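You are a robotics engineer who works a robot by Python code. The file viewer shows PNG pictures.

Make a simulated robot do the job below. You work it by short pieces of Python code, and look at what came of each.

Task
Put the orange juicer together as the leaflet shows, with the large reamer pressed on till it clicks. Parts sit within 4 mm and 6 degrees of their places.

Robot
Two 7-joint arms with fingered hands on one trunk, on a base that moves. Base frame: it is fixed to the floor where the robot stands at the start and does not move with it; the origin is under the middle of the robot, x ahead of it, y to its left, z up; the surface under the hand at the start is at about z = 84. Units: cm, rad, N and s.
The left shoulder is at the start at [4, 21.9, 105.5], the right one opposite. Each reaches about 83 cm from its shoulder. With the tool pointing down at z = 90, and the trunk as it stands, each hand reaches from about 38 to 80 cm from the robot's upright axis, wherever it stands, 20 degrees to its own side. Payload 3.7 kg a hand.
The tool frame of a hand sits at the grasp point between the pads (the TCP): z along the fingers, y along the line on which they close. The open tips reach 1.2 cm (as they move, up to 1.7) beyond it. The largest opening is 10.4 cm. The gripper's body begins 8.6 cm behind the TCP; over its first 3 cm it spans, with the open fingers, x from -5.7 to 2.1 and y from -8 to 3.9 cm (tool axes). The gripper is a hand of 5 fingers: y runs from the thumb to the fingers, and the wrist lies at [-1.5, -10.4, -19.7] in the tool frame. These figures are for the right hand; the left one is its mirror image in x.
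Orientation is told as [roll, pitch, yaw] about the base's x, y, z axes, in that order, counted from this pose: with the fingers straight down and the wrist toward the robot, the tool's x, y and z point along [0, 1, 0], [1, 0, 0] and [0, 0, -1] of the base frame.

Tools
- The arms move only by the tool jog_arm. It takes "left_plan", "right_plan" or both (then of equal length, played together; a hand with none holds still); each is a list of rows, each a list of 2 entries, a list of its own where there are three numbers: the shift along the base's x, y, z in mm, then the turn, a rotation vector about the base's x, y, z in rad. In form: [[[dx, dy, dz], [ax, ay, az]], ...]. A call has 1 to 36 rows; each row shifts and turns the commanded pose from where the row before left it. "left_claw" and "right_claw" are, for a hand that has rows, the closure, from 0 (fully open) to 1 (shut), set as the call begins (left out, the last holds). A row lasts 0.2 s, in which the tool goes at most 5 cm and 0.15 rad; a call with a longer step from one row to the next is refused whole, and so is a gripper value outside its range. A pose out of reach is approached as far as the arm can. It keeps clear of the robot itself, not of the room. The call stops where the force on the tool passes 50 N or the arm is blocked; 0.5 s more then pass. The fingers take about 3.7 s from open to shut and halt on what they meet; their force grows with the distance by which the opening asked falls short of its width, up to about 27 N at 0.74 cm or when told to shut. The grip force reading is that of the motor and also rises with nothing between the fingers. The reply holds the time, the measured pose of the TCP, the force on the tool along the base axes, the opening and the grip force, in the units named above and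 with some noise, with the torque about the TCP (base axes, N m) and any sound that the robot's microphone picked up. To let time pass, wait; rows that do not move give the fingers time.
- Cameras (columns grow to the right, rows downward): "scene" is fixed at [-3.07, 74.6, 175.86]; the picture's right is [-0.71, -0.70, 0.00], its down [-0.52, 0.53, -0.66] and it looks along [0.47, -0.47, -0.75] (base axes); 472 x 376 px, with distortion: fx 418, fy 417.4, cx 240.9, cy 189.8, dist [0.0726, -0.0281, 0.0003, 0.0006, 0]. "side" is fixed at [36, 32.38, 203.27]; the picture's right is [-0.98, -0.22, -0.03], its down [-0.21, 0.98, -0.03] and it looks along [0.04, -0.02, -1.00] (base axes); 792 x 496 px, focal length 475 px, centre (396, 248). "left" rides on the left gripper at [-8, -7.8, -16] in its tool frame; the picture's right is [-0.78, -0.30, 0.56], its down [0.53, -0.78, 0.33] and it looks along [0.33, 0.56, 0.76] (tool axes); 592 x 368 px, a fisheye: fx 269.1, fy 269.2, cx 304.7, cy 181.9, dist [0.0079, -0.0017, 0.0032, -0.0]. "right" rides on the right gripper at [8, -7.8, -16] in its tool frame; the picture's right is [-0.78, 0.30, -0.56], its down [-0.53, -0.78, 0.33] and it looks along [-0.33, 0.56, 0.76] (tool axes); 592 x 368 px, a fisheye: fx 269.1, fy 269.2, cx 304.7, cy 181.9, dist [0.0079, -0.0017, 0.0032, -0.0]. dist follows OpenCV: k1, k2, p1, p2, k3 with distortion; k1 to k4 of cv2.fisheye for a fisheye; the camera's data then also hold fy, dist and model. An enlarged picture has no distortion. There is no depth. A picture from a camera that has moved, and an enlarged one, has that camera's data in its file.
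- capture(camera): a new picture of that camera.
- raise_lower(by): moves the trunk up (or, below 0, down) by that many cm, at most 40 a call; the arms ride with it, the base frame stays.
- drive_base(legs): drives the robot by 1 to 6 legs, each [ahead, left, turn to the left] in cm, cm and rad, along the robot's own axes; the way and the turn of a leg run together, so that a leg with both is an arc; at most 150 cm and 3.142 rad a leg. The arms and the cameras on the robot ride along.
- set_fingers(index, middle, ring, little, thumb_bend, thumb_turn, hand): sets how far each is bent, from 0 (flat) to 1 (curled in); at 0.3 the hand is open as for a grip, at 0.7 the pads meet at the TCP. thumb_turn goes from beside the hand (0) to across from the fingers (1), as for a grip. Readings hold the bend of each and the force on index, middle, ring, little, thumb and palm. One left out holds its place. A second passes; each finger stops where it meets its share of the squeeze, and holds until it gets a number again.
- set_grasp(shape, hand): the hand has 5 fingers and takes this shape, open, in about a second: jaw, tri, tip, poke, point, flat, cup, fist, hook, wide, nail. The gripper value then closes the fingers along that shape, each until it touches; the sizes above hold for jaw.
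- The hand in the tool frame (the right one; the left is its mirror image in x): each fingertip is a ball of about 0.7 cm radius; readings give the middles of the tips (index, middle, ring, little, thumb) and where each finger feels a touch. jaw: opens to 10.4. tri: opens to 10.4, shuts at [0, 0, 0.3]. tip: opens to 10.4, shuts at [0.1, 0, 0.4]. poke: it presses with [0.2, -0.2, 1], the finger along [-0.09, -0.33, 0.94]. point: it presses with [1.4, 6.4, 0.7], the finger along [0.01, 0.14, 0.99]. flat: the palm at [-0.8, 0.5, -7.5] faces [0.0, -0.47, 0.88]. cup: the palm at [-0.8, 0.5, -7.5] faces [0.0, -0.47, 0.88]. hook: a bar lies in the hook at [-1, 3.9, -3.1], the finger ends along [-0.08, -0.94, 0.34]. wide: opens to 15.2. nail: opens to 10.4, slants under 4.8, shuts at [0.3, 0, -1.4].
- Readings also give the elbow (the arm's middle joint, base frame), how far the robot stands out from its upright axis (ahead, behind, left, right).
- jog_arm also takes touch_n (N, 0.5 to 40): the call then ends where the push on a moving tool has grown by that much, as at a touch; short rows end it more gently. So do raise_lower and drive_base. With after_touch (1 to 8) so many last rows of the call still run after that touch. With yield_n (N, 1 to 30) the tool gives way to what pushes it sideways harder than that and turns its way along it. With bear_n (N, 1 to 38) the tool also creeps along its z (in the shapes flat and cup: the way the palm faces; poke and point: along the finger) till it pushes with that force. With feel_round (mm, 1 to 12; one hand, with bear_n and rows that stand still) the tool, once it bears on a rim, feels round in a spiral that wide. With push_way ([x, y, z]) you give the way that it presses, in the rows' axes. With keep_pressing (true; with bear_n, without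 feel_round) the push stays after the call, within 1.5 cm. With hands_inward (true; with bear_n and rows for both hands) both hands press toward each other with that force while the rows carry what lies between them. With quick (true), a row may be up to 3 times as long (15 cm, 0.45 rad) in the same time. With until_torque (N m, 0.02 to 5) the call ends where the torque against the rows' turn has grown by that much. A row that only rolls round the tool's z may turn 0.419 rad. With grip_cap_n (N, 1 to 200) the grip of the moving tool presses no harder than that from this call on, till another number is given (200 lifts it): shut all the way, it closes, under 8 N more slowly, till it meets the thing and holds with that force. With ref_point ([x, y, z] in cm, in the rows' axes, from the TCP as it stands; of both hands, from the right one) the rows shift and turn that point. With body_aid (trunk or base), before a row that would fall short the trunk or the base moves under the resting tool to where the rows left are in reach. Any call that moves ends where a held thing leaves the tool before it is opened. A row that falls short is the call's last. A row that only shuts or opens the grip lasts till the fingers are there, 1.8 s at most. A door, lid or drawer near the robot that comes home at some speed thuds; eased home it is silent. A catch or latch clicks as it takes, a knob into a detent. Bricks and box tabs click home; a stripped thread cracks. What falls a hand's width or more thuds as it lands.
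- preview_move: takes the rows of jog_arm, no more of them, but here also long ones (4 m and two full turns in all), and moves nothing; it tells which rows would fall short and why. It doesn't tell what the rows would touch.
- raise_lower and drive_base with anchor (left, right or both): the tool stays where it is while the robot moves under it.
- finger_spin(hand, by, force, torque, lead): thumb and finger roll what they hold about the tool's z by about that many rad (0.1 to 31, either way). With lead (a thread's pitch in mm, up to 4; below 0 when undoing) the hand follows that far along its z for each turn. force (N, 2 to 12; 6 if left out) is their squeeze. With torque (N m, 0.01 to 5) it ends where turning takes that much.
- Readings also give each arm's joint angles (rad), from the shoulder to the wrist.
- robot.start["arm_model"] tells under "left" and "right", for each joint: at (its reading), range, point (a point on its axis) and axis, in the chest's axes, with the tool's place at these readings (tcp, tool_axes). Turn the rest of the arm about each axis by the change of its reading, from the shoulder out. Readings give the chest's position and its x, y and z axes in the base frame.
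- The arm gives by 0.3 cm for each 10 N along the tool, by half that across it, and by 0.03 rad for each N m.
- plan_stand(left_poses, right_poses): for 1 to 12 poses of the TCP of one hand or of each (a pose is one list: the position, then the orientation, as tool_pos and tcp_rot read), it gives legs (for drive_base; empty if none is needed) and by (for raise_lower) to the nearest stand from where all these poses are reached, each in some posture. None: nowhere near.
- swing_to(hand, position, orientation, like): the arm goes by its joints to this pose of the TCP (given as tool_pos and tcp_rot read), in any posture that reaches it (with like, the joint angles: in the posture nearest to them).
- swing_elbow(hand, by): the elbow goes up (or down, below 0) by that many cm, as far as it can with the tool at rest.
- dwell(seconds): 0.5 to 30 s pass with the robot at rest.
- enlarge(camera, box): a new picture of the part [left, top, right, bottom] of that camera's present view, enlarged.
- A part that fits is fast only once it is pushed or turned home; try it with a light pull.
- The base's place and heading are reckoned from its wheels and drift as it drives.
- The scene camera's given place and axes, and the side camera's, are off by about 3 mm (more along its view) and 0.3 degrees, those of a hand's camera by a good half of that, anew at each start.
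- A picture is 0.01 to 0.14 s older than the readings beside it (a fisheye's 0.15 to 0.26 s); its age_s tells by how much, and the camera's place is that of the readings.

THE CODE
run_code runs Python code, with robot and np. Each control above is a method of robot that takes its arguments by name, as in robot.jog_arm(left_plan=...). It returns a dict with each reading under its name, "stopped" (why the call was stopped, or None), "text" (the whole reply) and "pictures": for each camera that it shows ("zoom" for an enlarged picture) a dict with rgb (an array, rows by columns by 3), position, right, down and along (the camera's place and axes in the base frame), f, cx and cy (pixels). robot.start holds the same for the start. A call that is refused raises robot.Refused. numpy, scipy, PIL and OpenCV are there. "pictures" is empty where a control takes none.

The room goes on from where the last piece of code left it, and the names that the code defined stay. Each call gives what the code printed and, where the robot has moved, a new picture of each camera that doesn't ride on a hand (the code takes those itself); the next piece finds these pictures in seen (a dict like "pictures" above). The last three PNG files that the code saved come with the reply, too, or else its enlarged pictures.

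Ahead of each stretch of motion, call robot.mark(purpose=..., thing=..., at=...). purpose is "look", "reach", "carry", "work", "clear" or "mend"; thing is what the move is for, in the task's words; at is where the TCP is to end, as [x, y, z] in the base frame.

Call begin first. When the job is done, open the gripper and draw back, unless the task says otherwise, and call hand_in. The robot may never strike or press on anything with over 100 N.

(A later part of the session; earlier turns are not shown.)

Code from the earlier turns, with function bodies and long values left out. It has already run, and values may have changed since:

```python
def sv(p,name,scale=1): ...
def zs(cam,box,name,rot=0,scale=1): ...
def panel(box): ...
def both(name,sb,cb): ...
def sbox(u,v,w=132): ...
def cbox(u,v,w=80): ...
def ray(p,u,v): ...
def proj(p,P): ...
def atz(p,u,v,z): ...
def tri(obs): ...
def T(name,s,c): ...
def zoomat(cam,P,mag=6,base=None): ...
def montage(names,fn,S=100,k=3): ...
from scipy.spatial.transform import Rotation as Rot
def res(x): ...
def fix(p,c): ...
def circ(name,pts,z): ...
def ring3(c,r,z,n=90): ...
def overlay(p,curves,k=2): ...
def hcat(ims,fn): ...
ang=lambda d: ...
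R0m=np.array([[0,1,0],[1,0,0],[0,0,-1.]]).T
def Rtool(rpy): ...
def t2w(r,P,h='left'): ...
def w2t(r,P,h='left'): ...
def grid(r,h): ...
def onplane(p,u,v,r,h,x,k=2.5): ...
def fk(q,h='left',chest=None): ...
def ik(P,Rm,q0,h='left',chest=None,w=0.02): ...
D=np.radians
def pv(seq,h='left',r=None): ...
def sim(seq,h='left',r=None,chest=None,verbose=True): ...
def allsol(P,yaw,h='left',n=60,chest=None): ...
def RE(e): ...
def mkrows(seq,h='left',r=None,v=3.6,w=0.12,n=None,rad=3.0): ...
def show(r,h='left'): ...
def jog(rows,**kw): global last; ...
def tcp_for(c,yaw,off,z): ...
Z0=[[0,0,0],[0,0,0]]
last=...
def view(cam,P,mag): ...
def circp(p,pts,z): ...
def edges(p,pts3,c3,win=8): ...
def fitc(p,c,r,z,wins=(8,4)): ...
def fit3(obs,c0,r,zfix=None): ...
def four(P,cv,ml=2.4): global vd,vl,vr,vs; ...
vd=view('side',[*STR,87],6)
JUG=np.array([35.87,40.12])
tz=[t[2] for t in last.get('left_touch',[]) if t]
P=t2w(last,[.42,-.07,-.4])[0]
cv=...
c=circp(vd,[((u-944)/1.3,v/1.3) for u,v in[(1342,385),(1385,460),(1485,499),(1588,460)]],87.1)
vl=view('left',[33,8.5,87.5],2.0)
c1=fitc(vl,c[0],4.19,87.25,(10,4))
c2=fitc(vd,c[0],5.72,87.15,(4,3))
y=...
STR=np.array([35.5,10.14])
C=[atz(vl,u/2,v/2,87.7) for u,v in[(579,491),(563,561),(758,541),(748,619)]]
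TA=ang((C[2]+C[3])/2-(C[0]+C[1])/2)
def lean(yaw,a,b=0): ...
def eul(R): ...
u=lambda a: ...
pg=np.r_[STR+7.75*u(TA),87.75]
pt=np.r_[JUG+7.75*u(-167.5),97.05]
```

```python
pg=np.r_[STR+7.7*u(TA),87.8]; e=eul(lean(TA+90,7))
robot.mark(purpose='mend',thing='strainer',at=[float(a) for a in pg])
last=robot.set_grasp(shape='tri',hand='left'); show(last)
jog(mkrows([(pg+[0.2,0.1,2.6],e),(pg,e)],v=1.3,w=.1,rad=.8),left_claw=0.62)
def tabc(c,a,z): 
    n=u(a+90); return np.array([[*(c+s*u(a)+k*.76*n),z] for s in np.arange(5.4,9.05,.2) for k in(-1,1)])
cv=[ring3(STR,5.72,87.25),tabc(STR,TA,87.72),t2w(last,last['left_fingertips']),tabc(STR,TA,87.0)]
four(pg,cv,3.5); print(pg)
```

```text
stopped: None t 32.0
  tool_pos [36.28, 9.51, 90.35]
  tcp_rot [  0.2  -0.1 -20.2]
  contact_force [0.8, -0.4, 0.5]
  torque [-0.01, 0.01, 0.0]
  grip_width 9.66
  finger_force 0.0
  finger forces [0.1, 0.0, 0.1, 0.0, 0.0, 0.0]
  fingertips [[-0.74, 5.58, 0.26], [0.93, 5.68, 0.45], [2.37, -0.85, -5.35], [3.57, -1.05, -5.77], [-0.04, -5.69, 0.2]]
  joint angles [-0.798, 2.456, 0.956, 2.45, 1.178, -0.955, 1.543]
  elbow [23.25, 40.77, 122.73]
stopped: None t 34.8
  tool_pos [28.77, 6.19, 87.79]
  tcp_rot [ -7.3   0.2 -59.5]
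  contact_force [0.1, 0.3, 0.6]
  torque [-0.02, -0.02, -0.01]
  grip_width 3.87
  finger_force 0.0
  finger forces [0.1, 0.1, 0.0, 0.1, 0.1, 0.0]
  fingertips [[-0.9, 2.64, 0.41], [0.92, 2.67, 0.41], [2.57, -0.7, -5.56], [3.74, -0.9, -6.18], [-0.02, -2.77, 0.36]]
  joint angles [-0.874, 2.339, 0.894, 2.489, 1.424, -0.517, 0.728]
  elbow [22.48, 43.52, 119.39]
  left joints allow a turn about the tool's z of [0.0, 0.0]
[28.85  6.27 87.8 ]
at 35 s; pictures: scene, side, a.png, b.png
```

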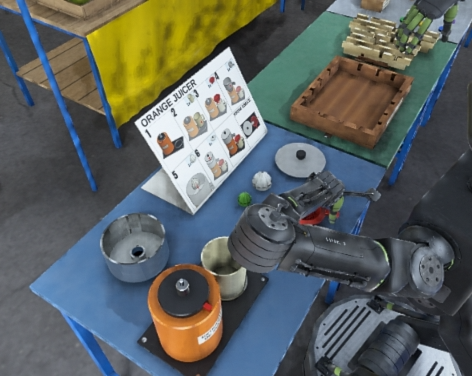

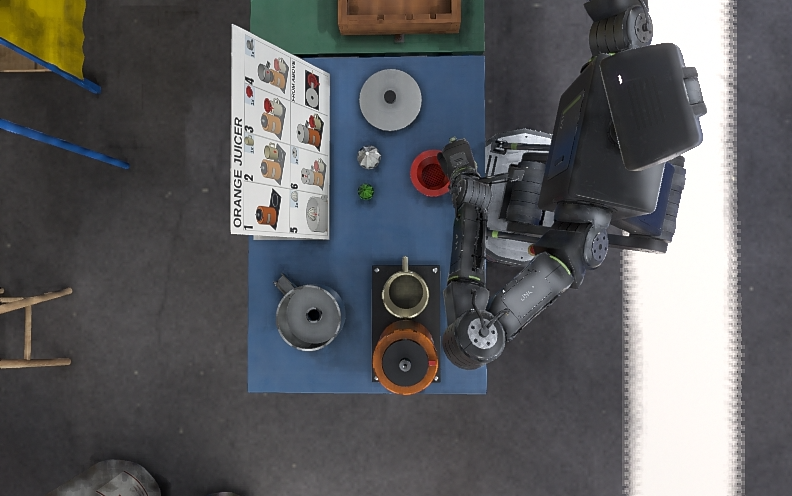

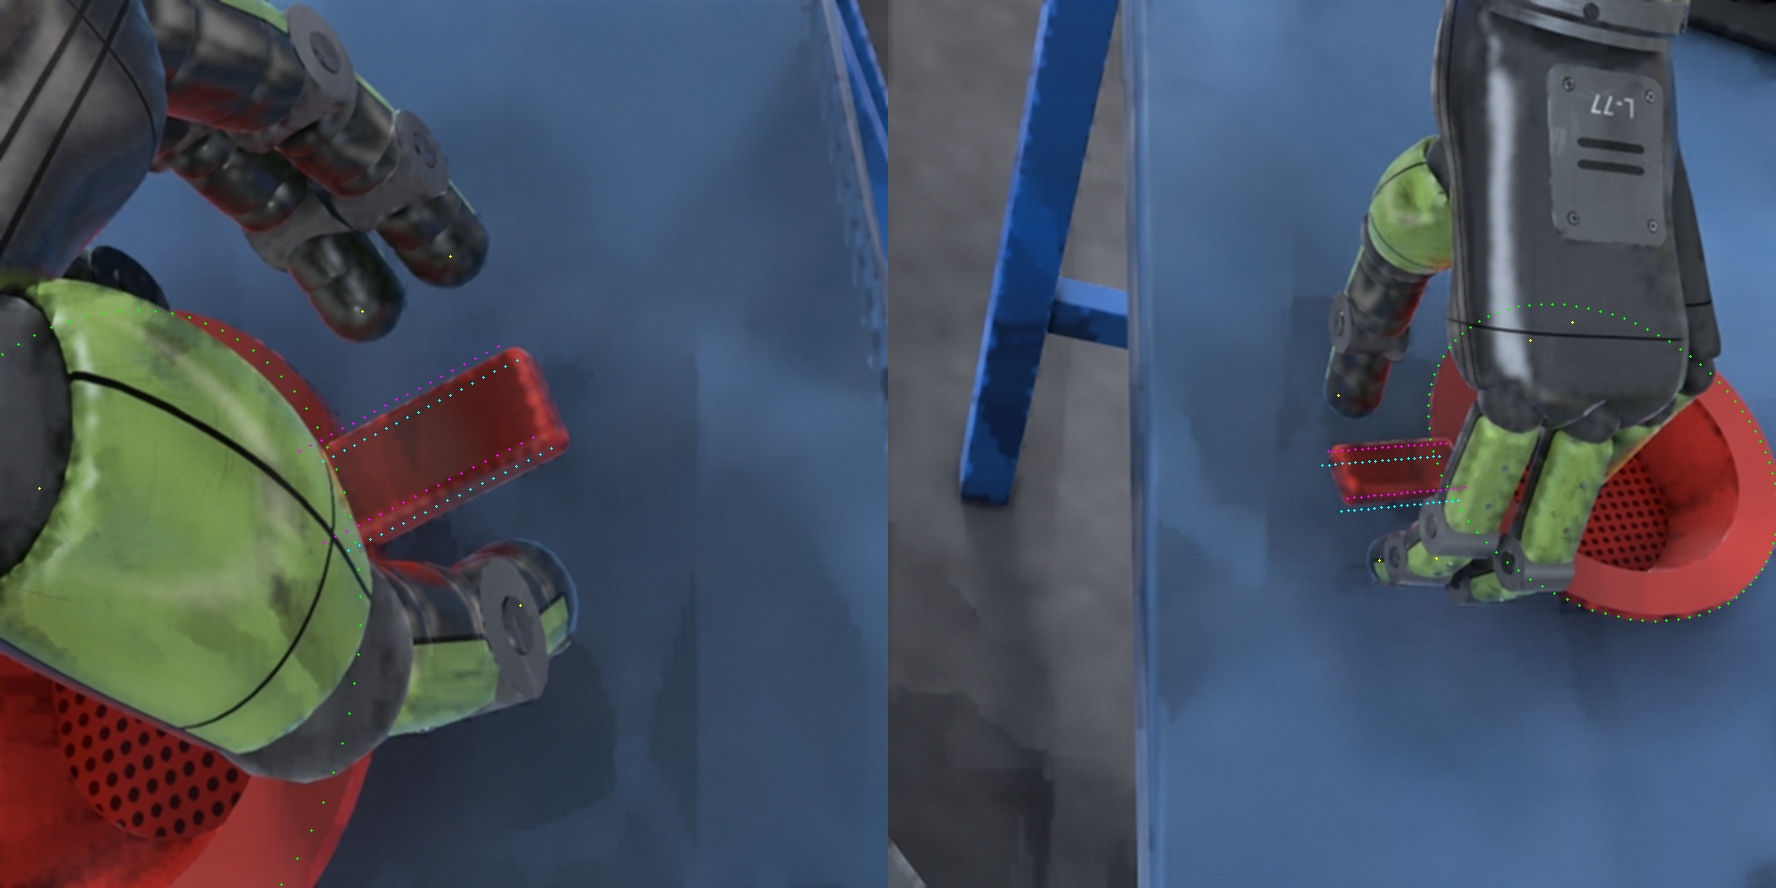

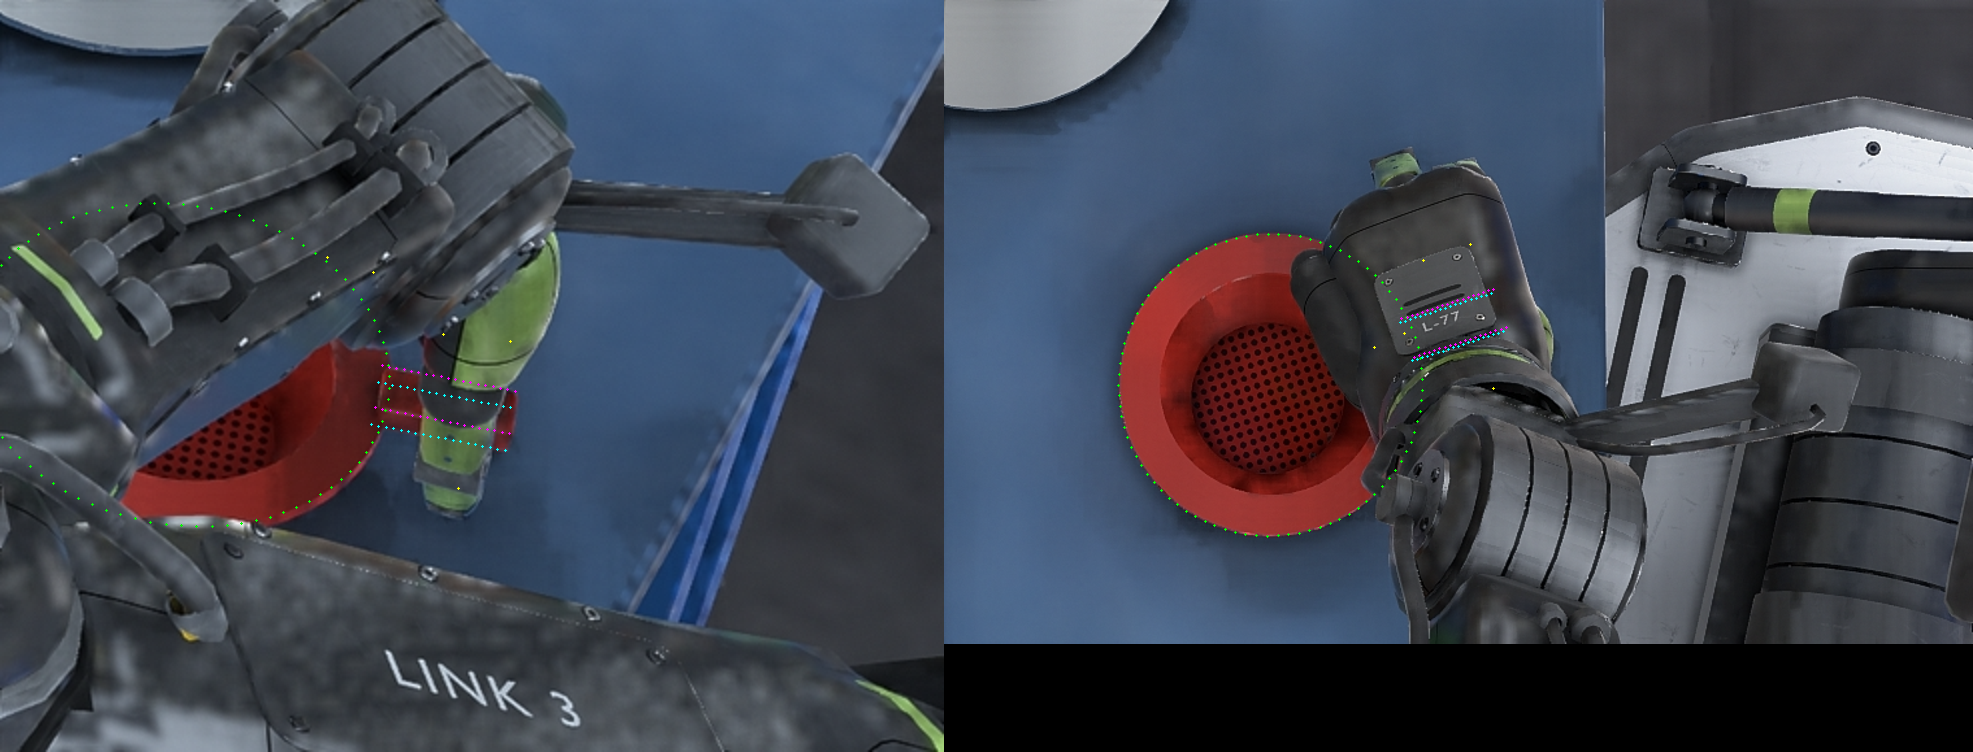

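```python
d=-3*u(TA)
jog([[[float(d[0]),float(d[1]),-.7],[0,0,0]]]+[Z0]*8,left_claw=1.0,grip_cap_n=18)
cv=[ring3(STR,5.72,87.25),tabc(STR,TA,87.72),t2w(last,last['left_fingertips']),tabc(STR,TA,87.0)]
four(pg,cv,3.5)
```

```text
stopped: None t 37.0
  tool_pos [29.15, 6.42, 87.81]
  tcp_rot [ -7.3   0.2 -59.5]
  contact_force [0.0, 0.0, 0.6]
  torque [-0.03, -0.01, -0.02]
  grip_width 1.13
  finger_force 17.6
  finger forces [8.8, 8.6, 0.0, 0.0, 17.3, 0.0]
  fingertips [[-0.84, 1.25, 0.43], [0.92, 1.26, 0.39], [2.54, -0.69, -6.26], [3.72, -0.8, -6.84], [0.07, -1.23, 0.37]]
  joint angles [-0.874, 2.337, 0.887, 2.48, 1.436, -0.513, 0.705]
  elbow [22.46, 43.73, 119.31]
  left_mean force [0.07, -0.13, 0.22]
  left_touch [[-0.85, 0.82, 0.45], [0.89, 0.86, 0.39], None, None, [0.02, -0.82, 0.26]]
  right_mean force [-0.15, -0.1, -0.03]
  left joints allow a turn about the tool's z of [0.0, 0.0]
at 37 s; pictures: scene, side, a.png, b.png
```

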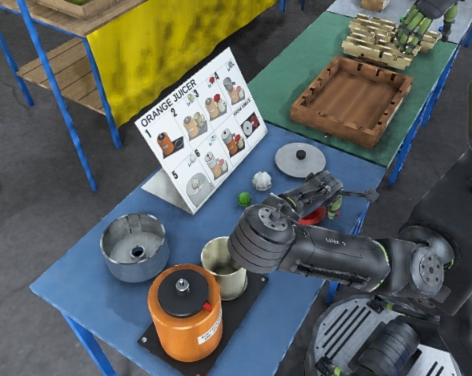

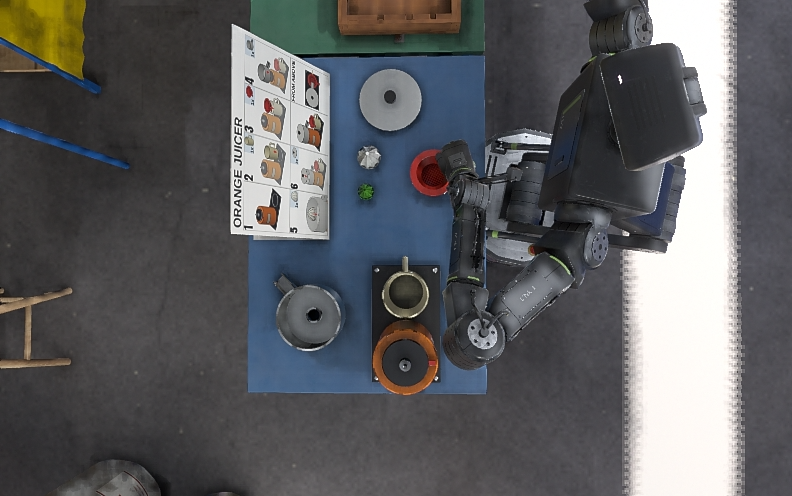

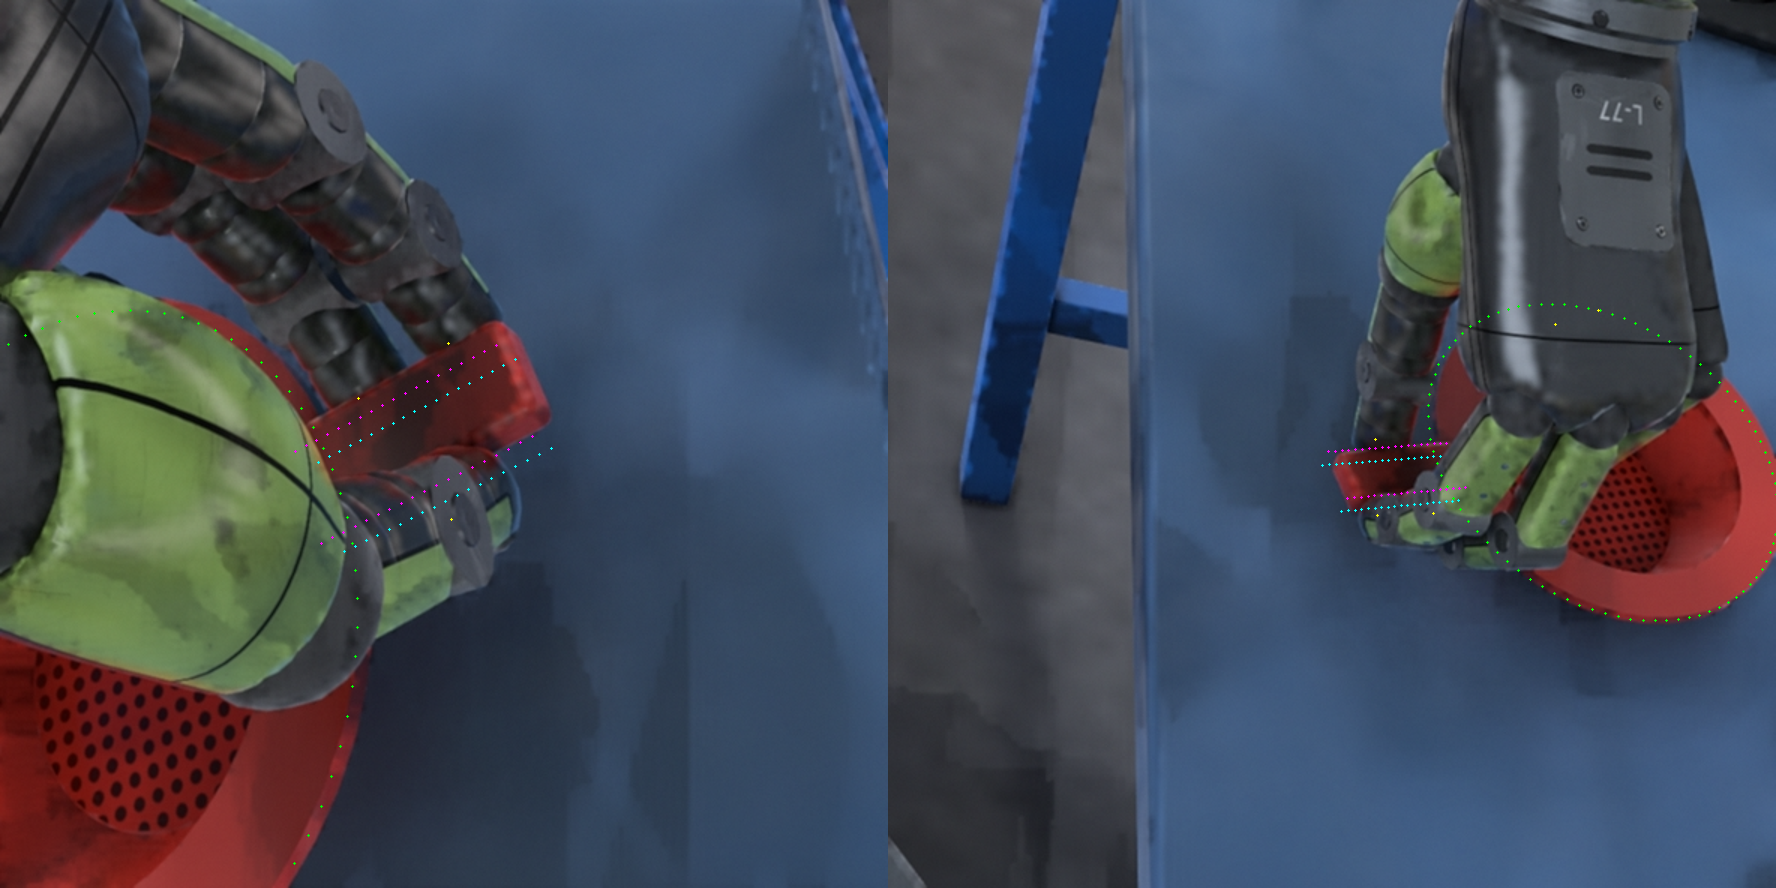

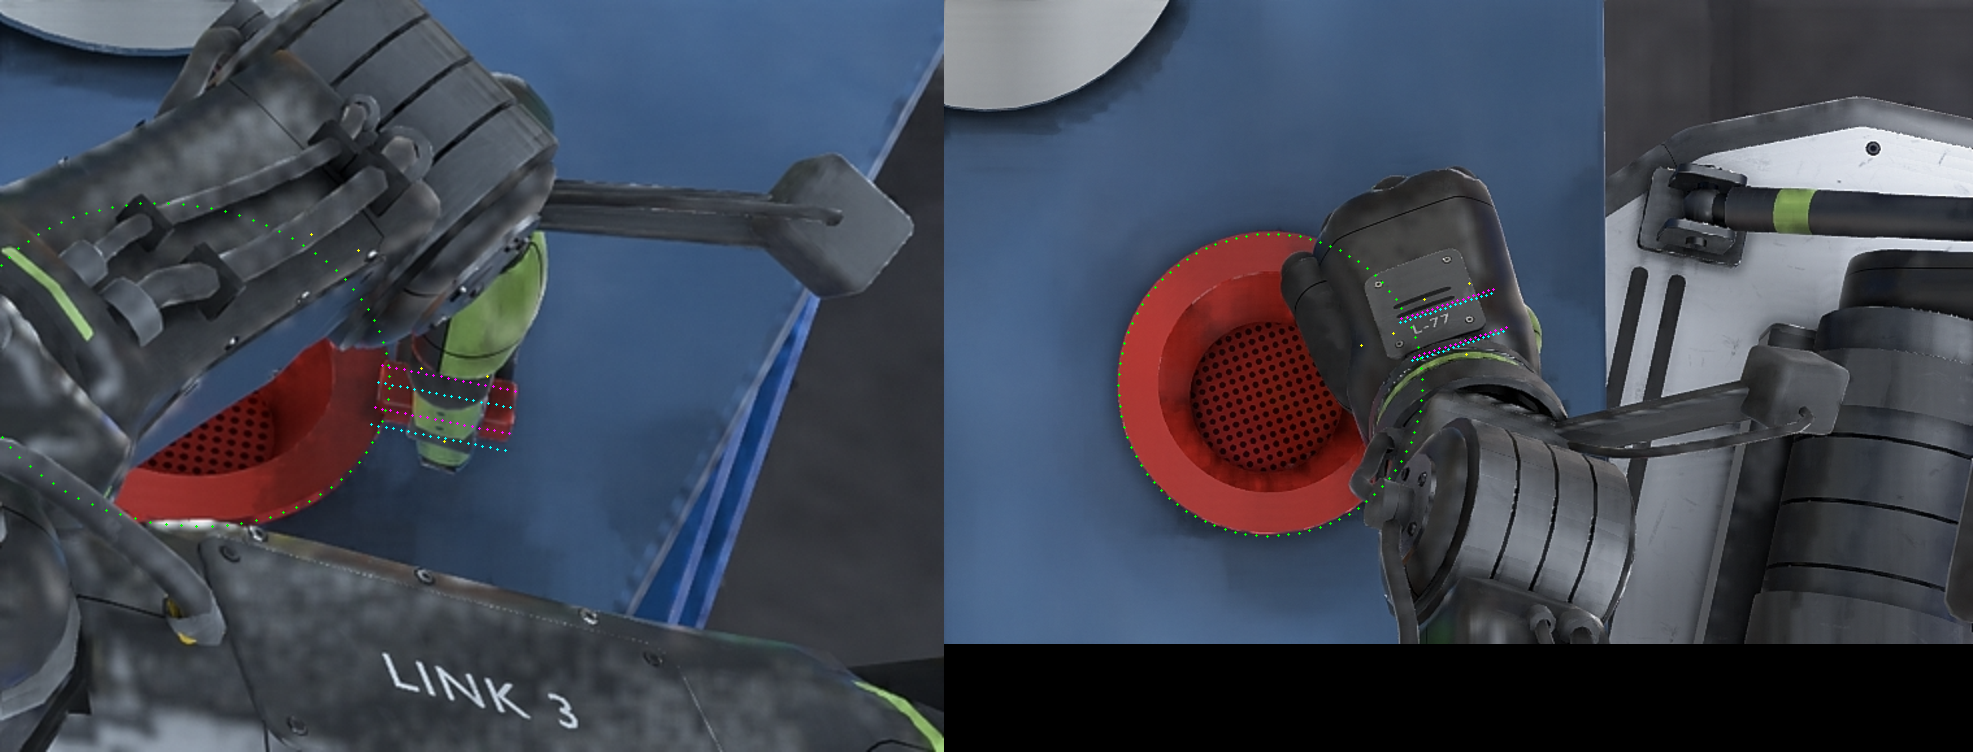

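```python
STR=fitc(vd,STR,5.72,87.2,(5,3))[0]; TA=-149.0; print(STR)
held=[w2t(last,c) for c in [ring3(STR,5.72,87.25),ring3(STR,4.19,87.25),ring3(STR,3.0,84.2),tabc(STR,TA,87.72)]]; heldc=w2t(last,[*STR,87.25])[0]; Rg=Rot.from_euler('xyz',last['left_tcp_rot'])
robot.mark(purpose='carry',thing='strainer',at=[28.7,38.5,97.1])
jog([[[0,0,4],[0,0,0]],[[.5,0,9],[0,0,0]],[[1,1,11],[0,0,0]],[[1,1,7],[0,0,0]]])
four(t2w(last,heldc)[0],[t2w(last,c) for c in held],2.2)
```

```text
[35.56 10.05]
stopped: None t 38.3
  tool_pos [29.22, 6.64, 90.86]
  tcp_rot [ -7.3   0.2 -59.5]
  contact_force [-0.8, -0.5, -0.7]
  torque [0.01, -0.01, 0.0]
  grip_width 1.02
  finger_force 18.2
  finger forces [9.2, 8.3, 0.0, 0.1, 17.5, 0.0]
  fingertips [[-0.84, 1.25, 0.43], [0.92, 1.26, 0.39], [2.56, -0.48, -6.51], [3.6, -0.51, -6.96], [0.07, -1.23, 0.37]]
  joint angles [-0.787, 2.311, 0.929, 2.459, 1.672, -0.553, 0.553]
  elbow [20.93, 44.25, 120.61]
  left_touch [[-0.88, 0.81, 0.41], [0.85, 0.81, 0.3], None, None, [-0.04, -0.77, 0.32]]
  left joints allow a turn about the tool's z of [1.571, -0.175]
at 38 s; pictures: scene, side, a.png, b.png
```

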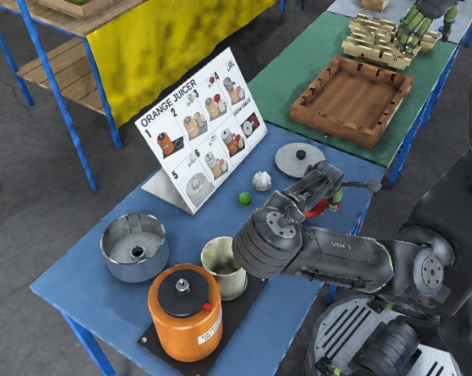

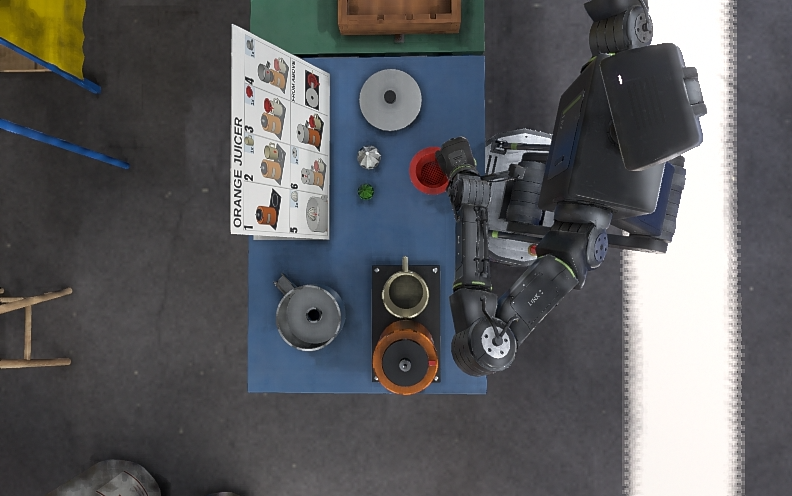

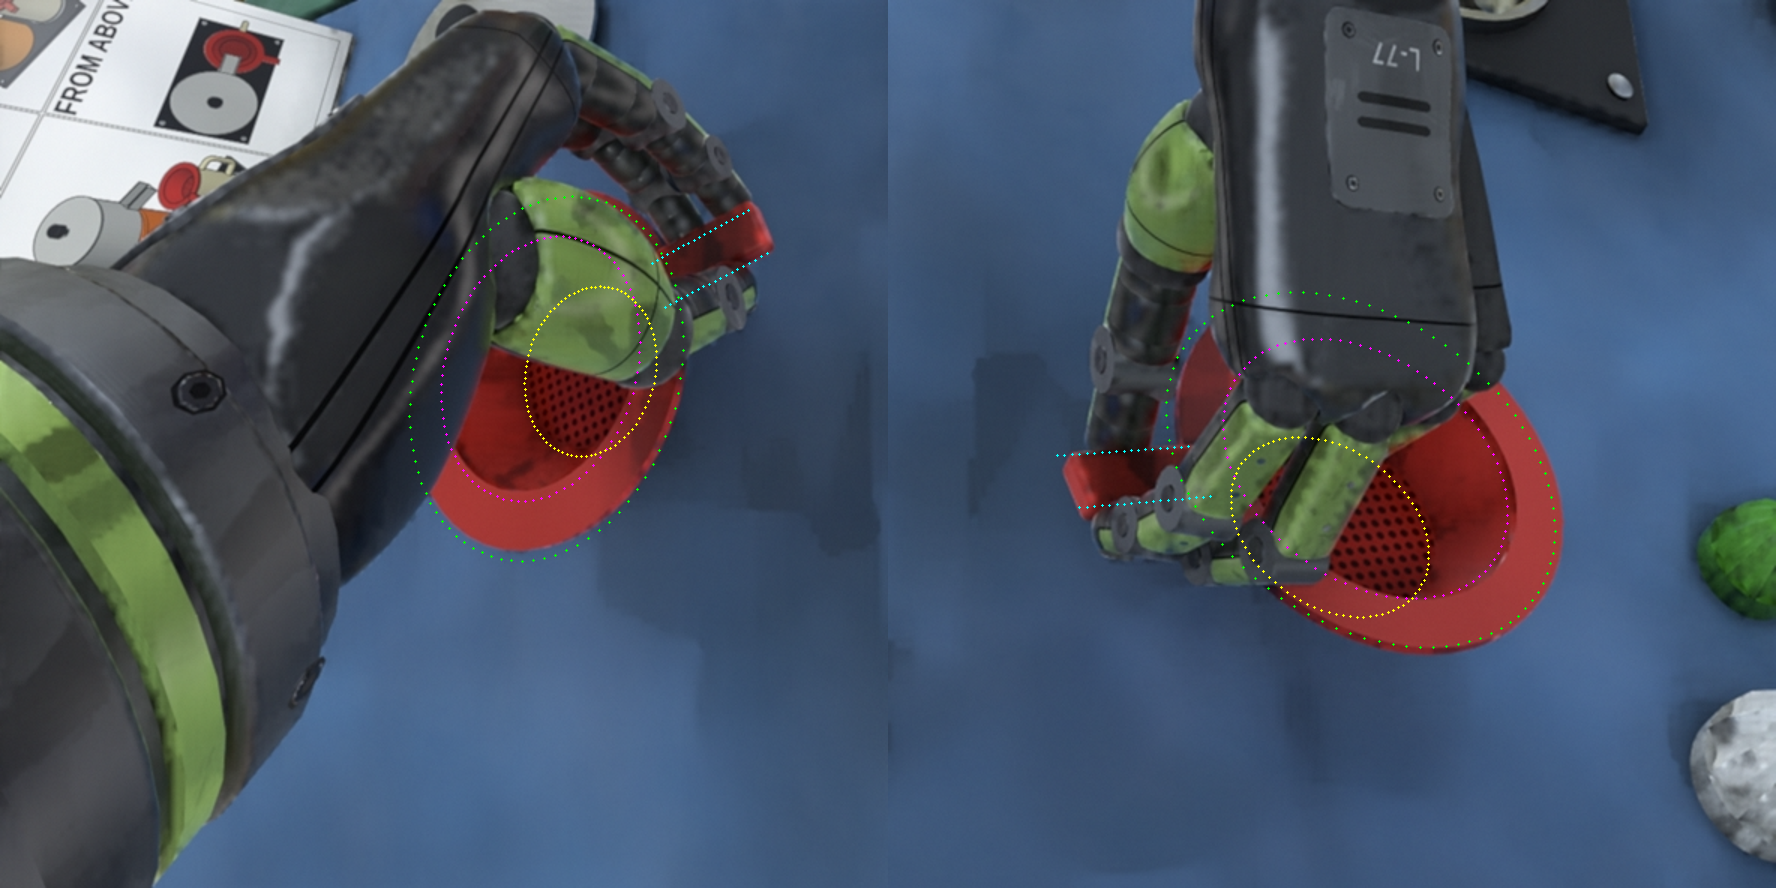

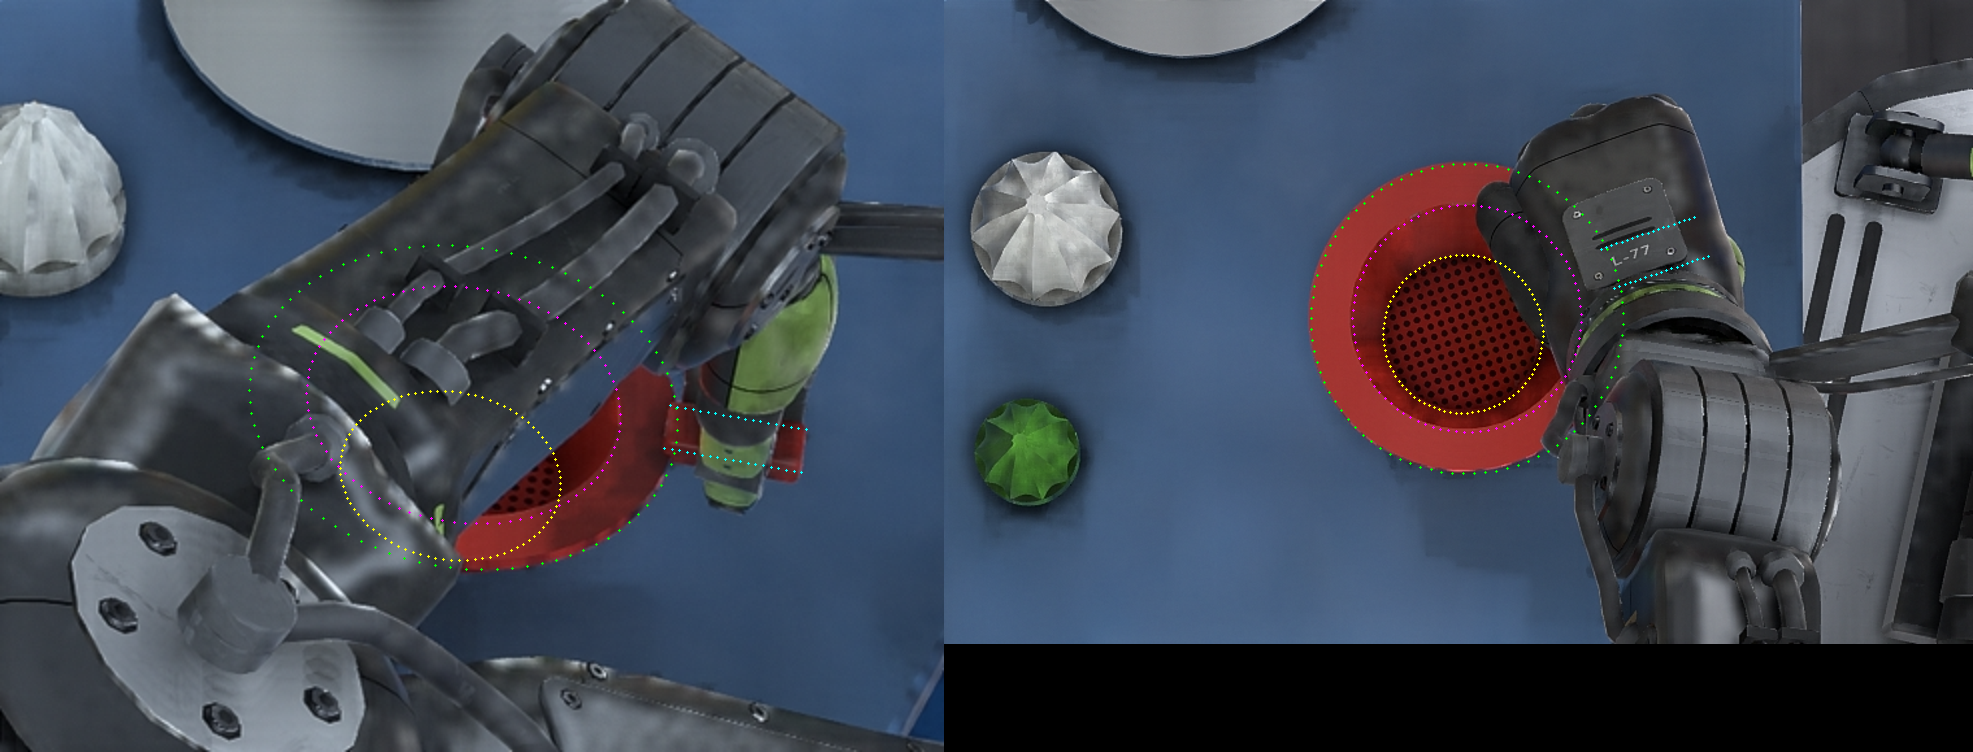

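```python
Rt=Rot.from_euler('z',D(-167.5-TA))*Rg
def tcp_at(C,Rw,ct): return np.array(C,float)-Rw.as_matrix()@R0m@ct
pt=tcp_at([*JUG,96.6],Rt,heldc); print(pt)
jog(mkrows([([29.3,14,98],Rot.from_euler('z',D(-6))*Rg),([28.9,23,102.4],Rot.from_euler('z',D(-13))*Rg),(pt+[0,-1.5,5.0],Rt),(pt+[0,0,3.2],Rt)],v=2.6,rad=1.8))
four(t2w(last,heldc)[0],[t2w(last,c) for c in held]+[ring3(JUG,5.22,96.15)],2.2); print(t2w(last,heldc))
```

```text
[28.64 38.72 97.16]
stopped: None t 42.8
  tool_pos [28.91, 38.52, 100.42]
  tcp_rot [ -7.2   0.1 -78.3]
  contact_force [-0.4, 0.2, -0.4]
  torque [-0.01, 0.03, 0.01]
  grip_width 1.06
  finger_force 17.8
  finger forces [9.2, 8.5, 0.1, 0.0, 18.0, 0.1]
  fingertips [[-0.86, 1.14, 0.41], [0.92, 1.26, 0.39], [2.53, -0.39, -6.44], [3.6, -0.51, -6.96], [0.08, -1.36, 0.33]]
  joint angles [-0.52, 1.538, 1.026, 1.806, 2.316, -1.806, -0.845]
  elbow [5.19, 53.71, 105.79]
  left_touch [[-0.93, 0.73, 0.44], [1.03, 0.8, 0.39], None, None, [0.06, -0.72, 0.33]]
  left joints allow a turn about the tool's z of [0.698, -1.92]
[[36.15 39.88 99.87]]
at 43 s; pictures: scene, side, a.png, b.png
```

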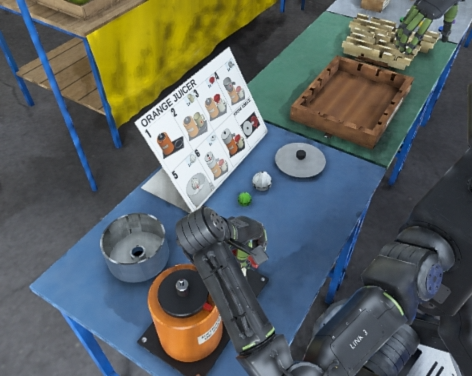

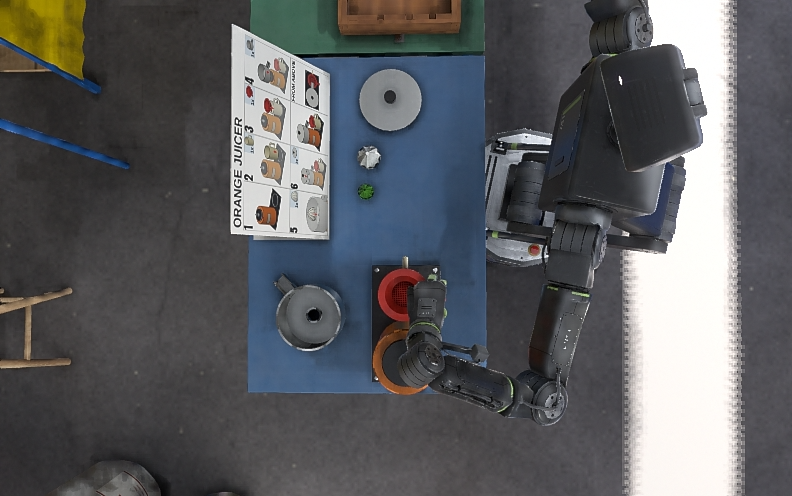

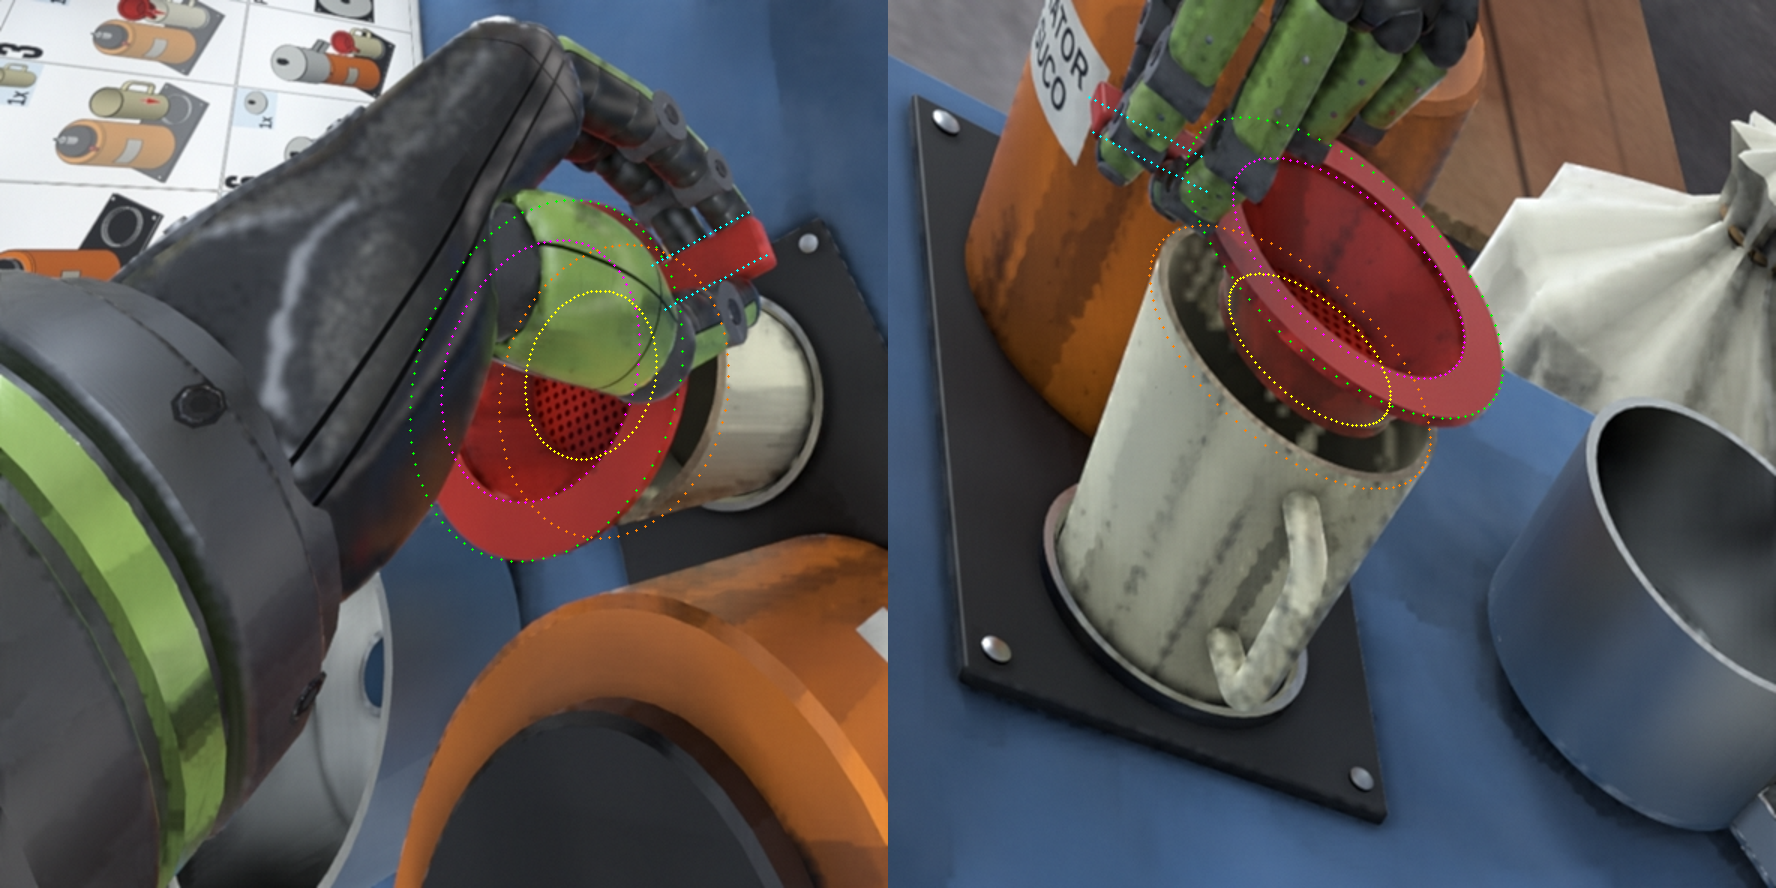

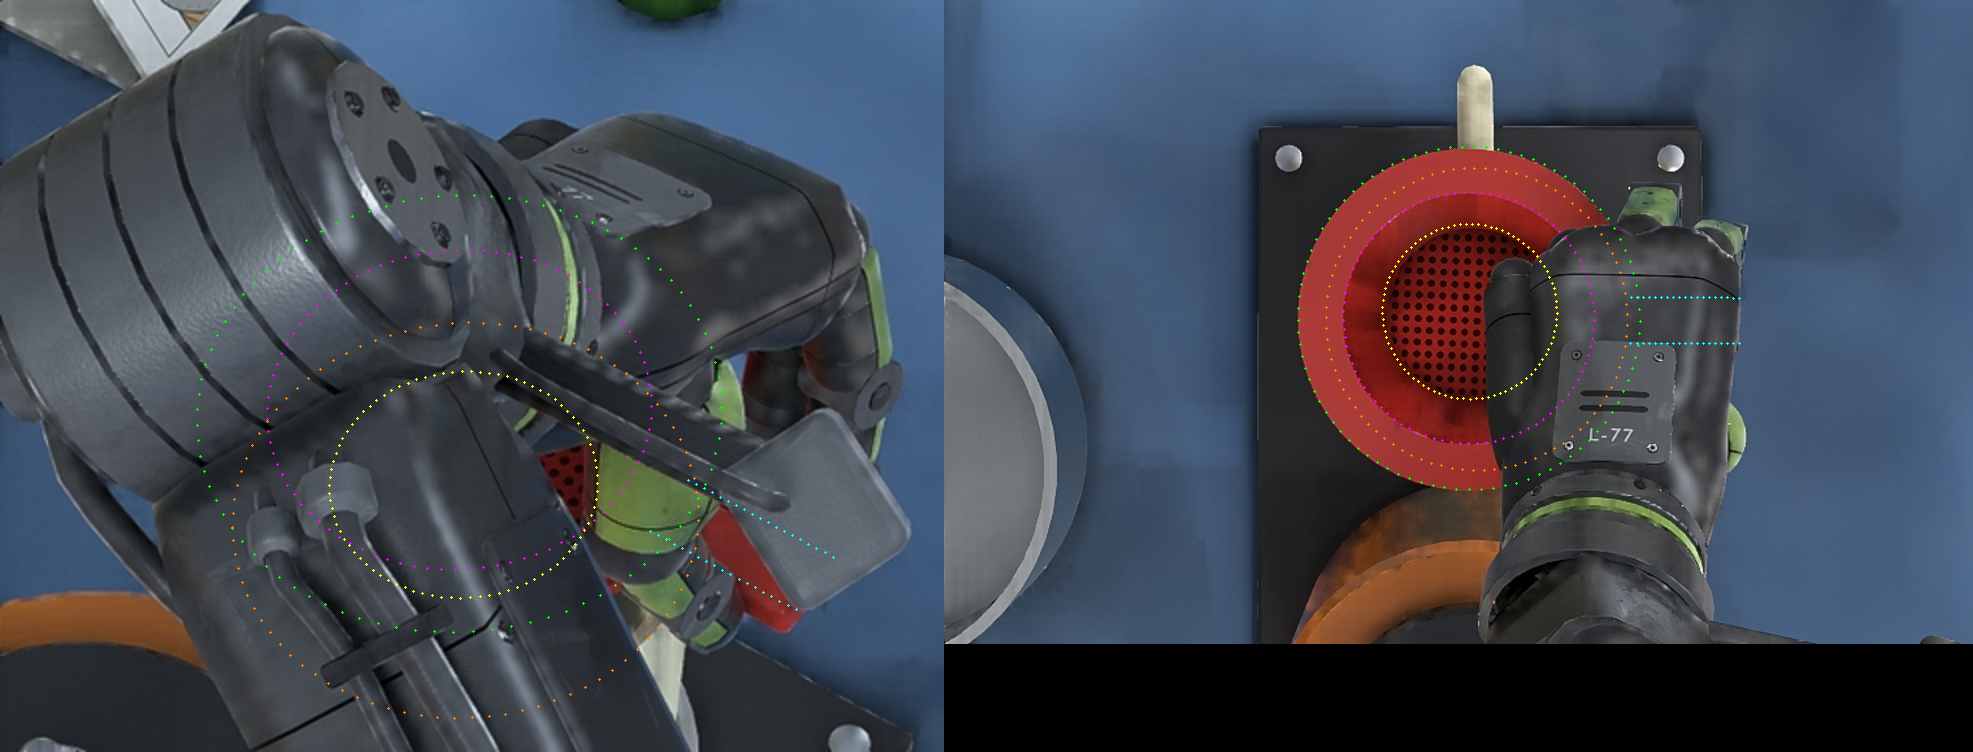

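```python
c=fitc(vd,t2w(last,heldc)[0],5.72,99.8,(4,3)); print(c); d=(JUG-c[0])*10
jog([[[float(d[0]/2),float(d[1]/2),-4.5],[0,0,0]]]*2+[[[0,0,-5],[0,0,0]]]*3+[[[0,0,-2.5],[0,0,0]]]*5,touch_n=2)
P=t2w(last,heldc)[0]
four(P,[t2w(last,c) for c in held]+[ring3(JUG,5.22,96.15)],2.2); print(P,fitc(vd,P,5.72,96.55,(4,3)))
```

```text
(array([36.16, 39.92]), 5.72, 85)
stopped: stopped in row 10 (left hand): the force on the tool changed by as much as was asked; the commanded pose now lies on the row's line, as far along as the tool got t 45.7
  tool_pos [28.51, 38.79, 96.94]
  tcp_rot [ -7.2   0.1 -78.3]
  contact_force [-0.7, -1.2, 1.3]
  torque [0.0, -0.03, -0.02]
  grip_width 1.08
  finger_force 18.0
  finger forces [9.6, 8.7, 0.0, 0.0, 18.1, 0.0]
  fingertips [[-0.86, 1.14, 0.41], [0.91, 1.17, 0.29], [2.53, -0.39, -6.44], [3.6, -0.51, -6.96], [-0.02, -1.34, 0.27]]
  joint angles [-0.613, 1.47, 1.044, 1.855, 2.257, -1.765, -0.899]
  elbow [3.95, 53.5, 103.81]
  left_touch [[-0.91, 0.77, 0.41], [0.9, 0.89, 0.33], None, None, [-0.04, -0.86, 0.38]]
  left joints allow a turn about the tool's z of [2.094, -2.094]
  stopped in row 10 (left hand) the force on the tool changed by as much as was asked; the commanded pose now lies on the row's line, as far along as the tool got
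[35.75 40.15 96.39] (array([35.84, 40.29]), 5.74, 84)
at 46 s; pictures: scene, side, a.png, b.png
```

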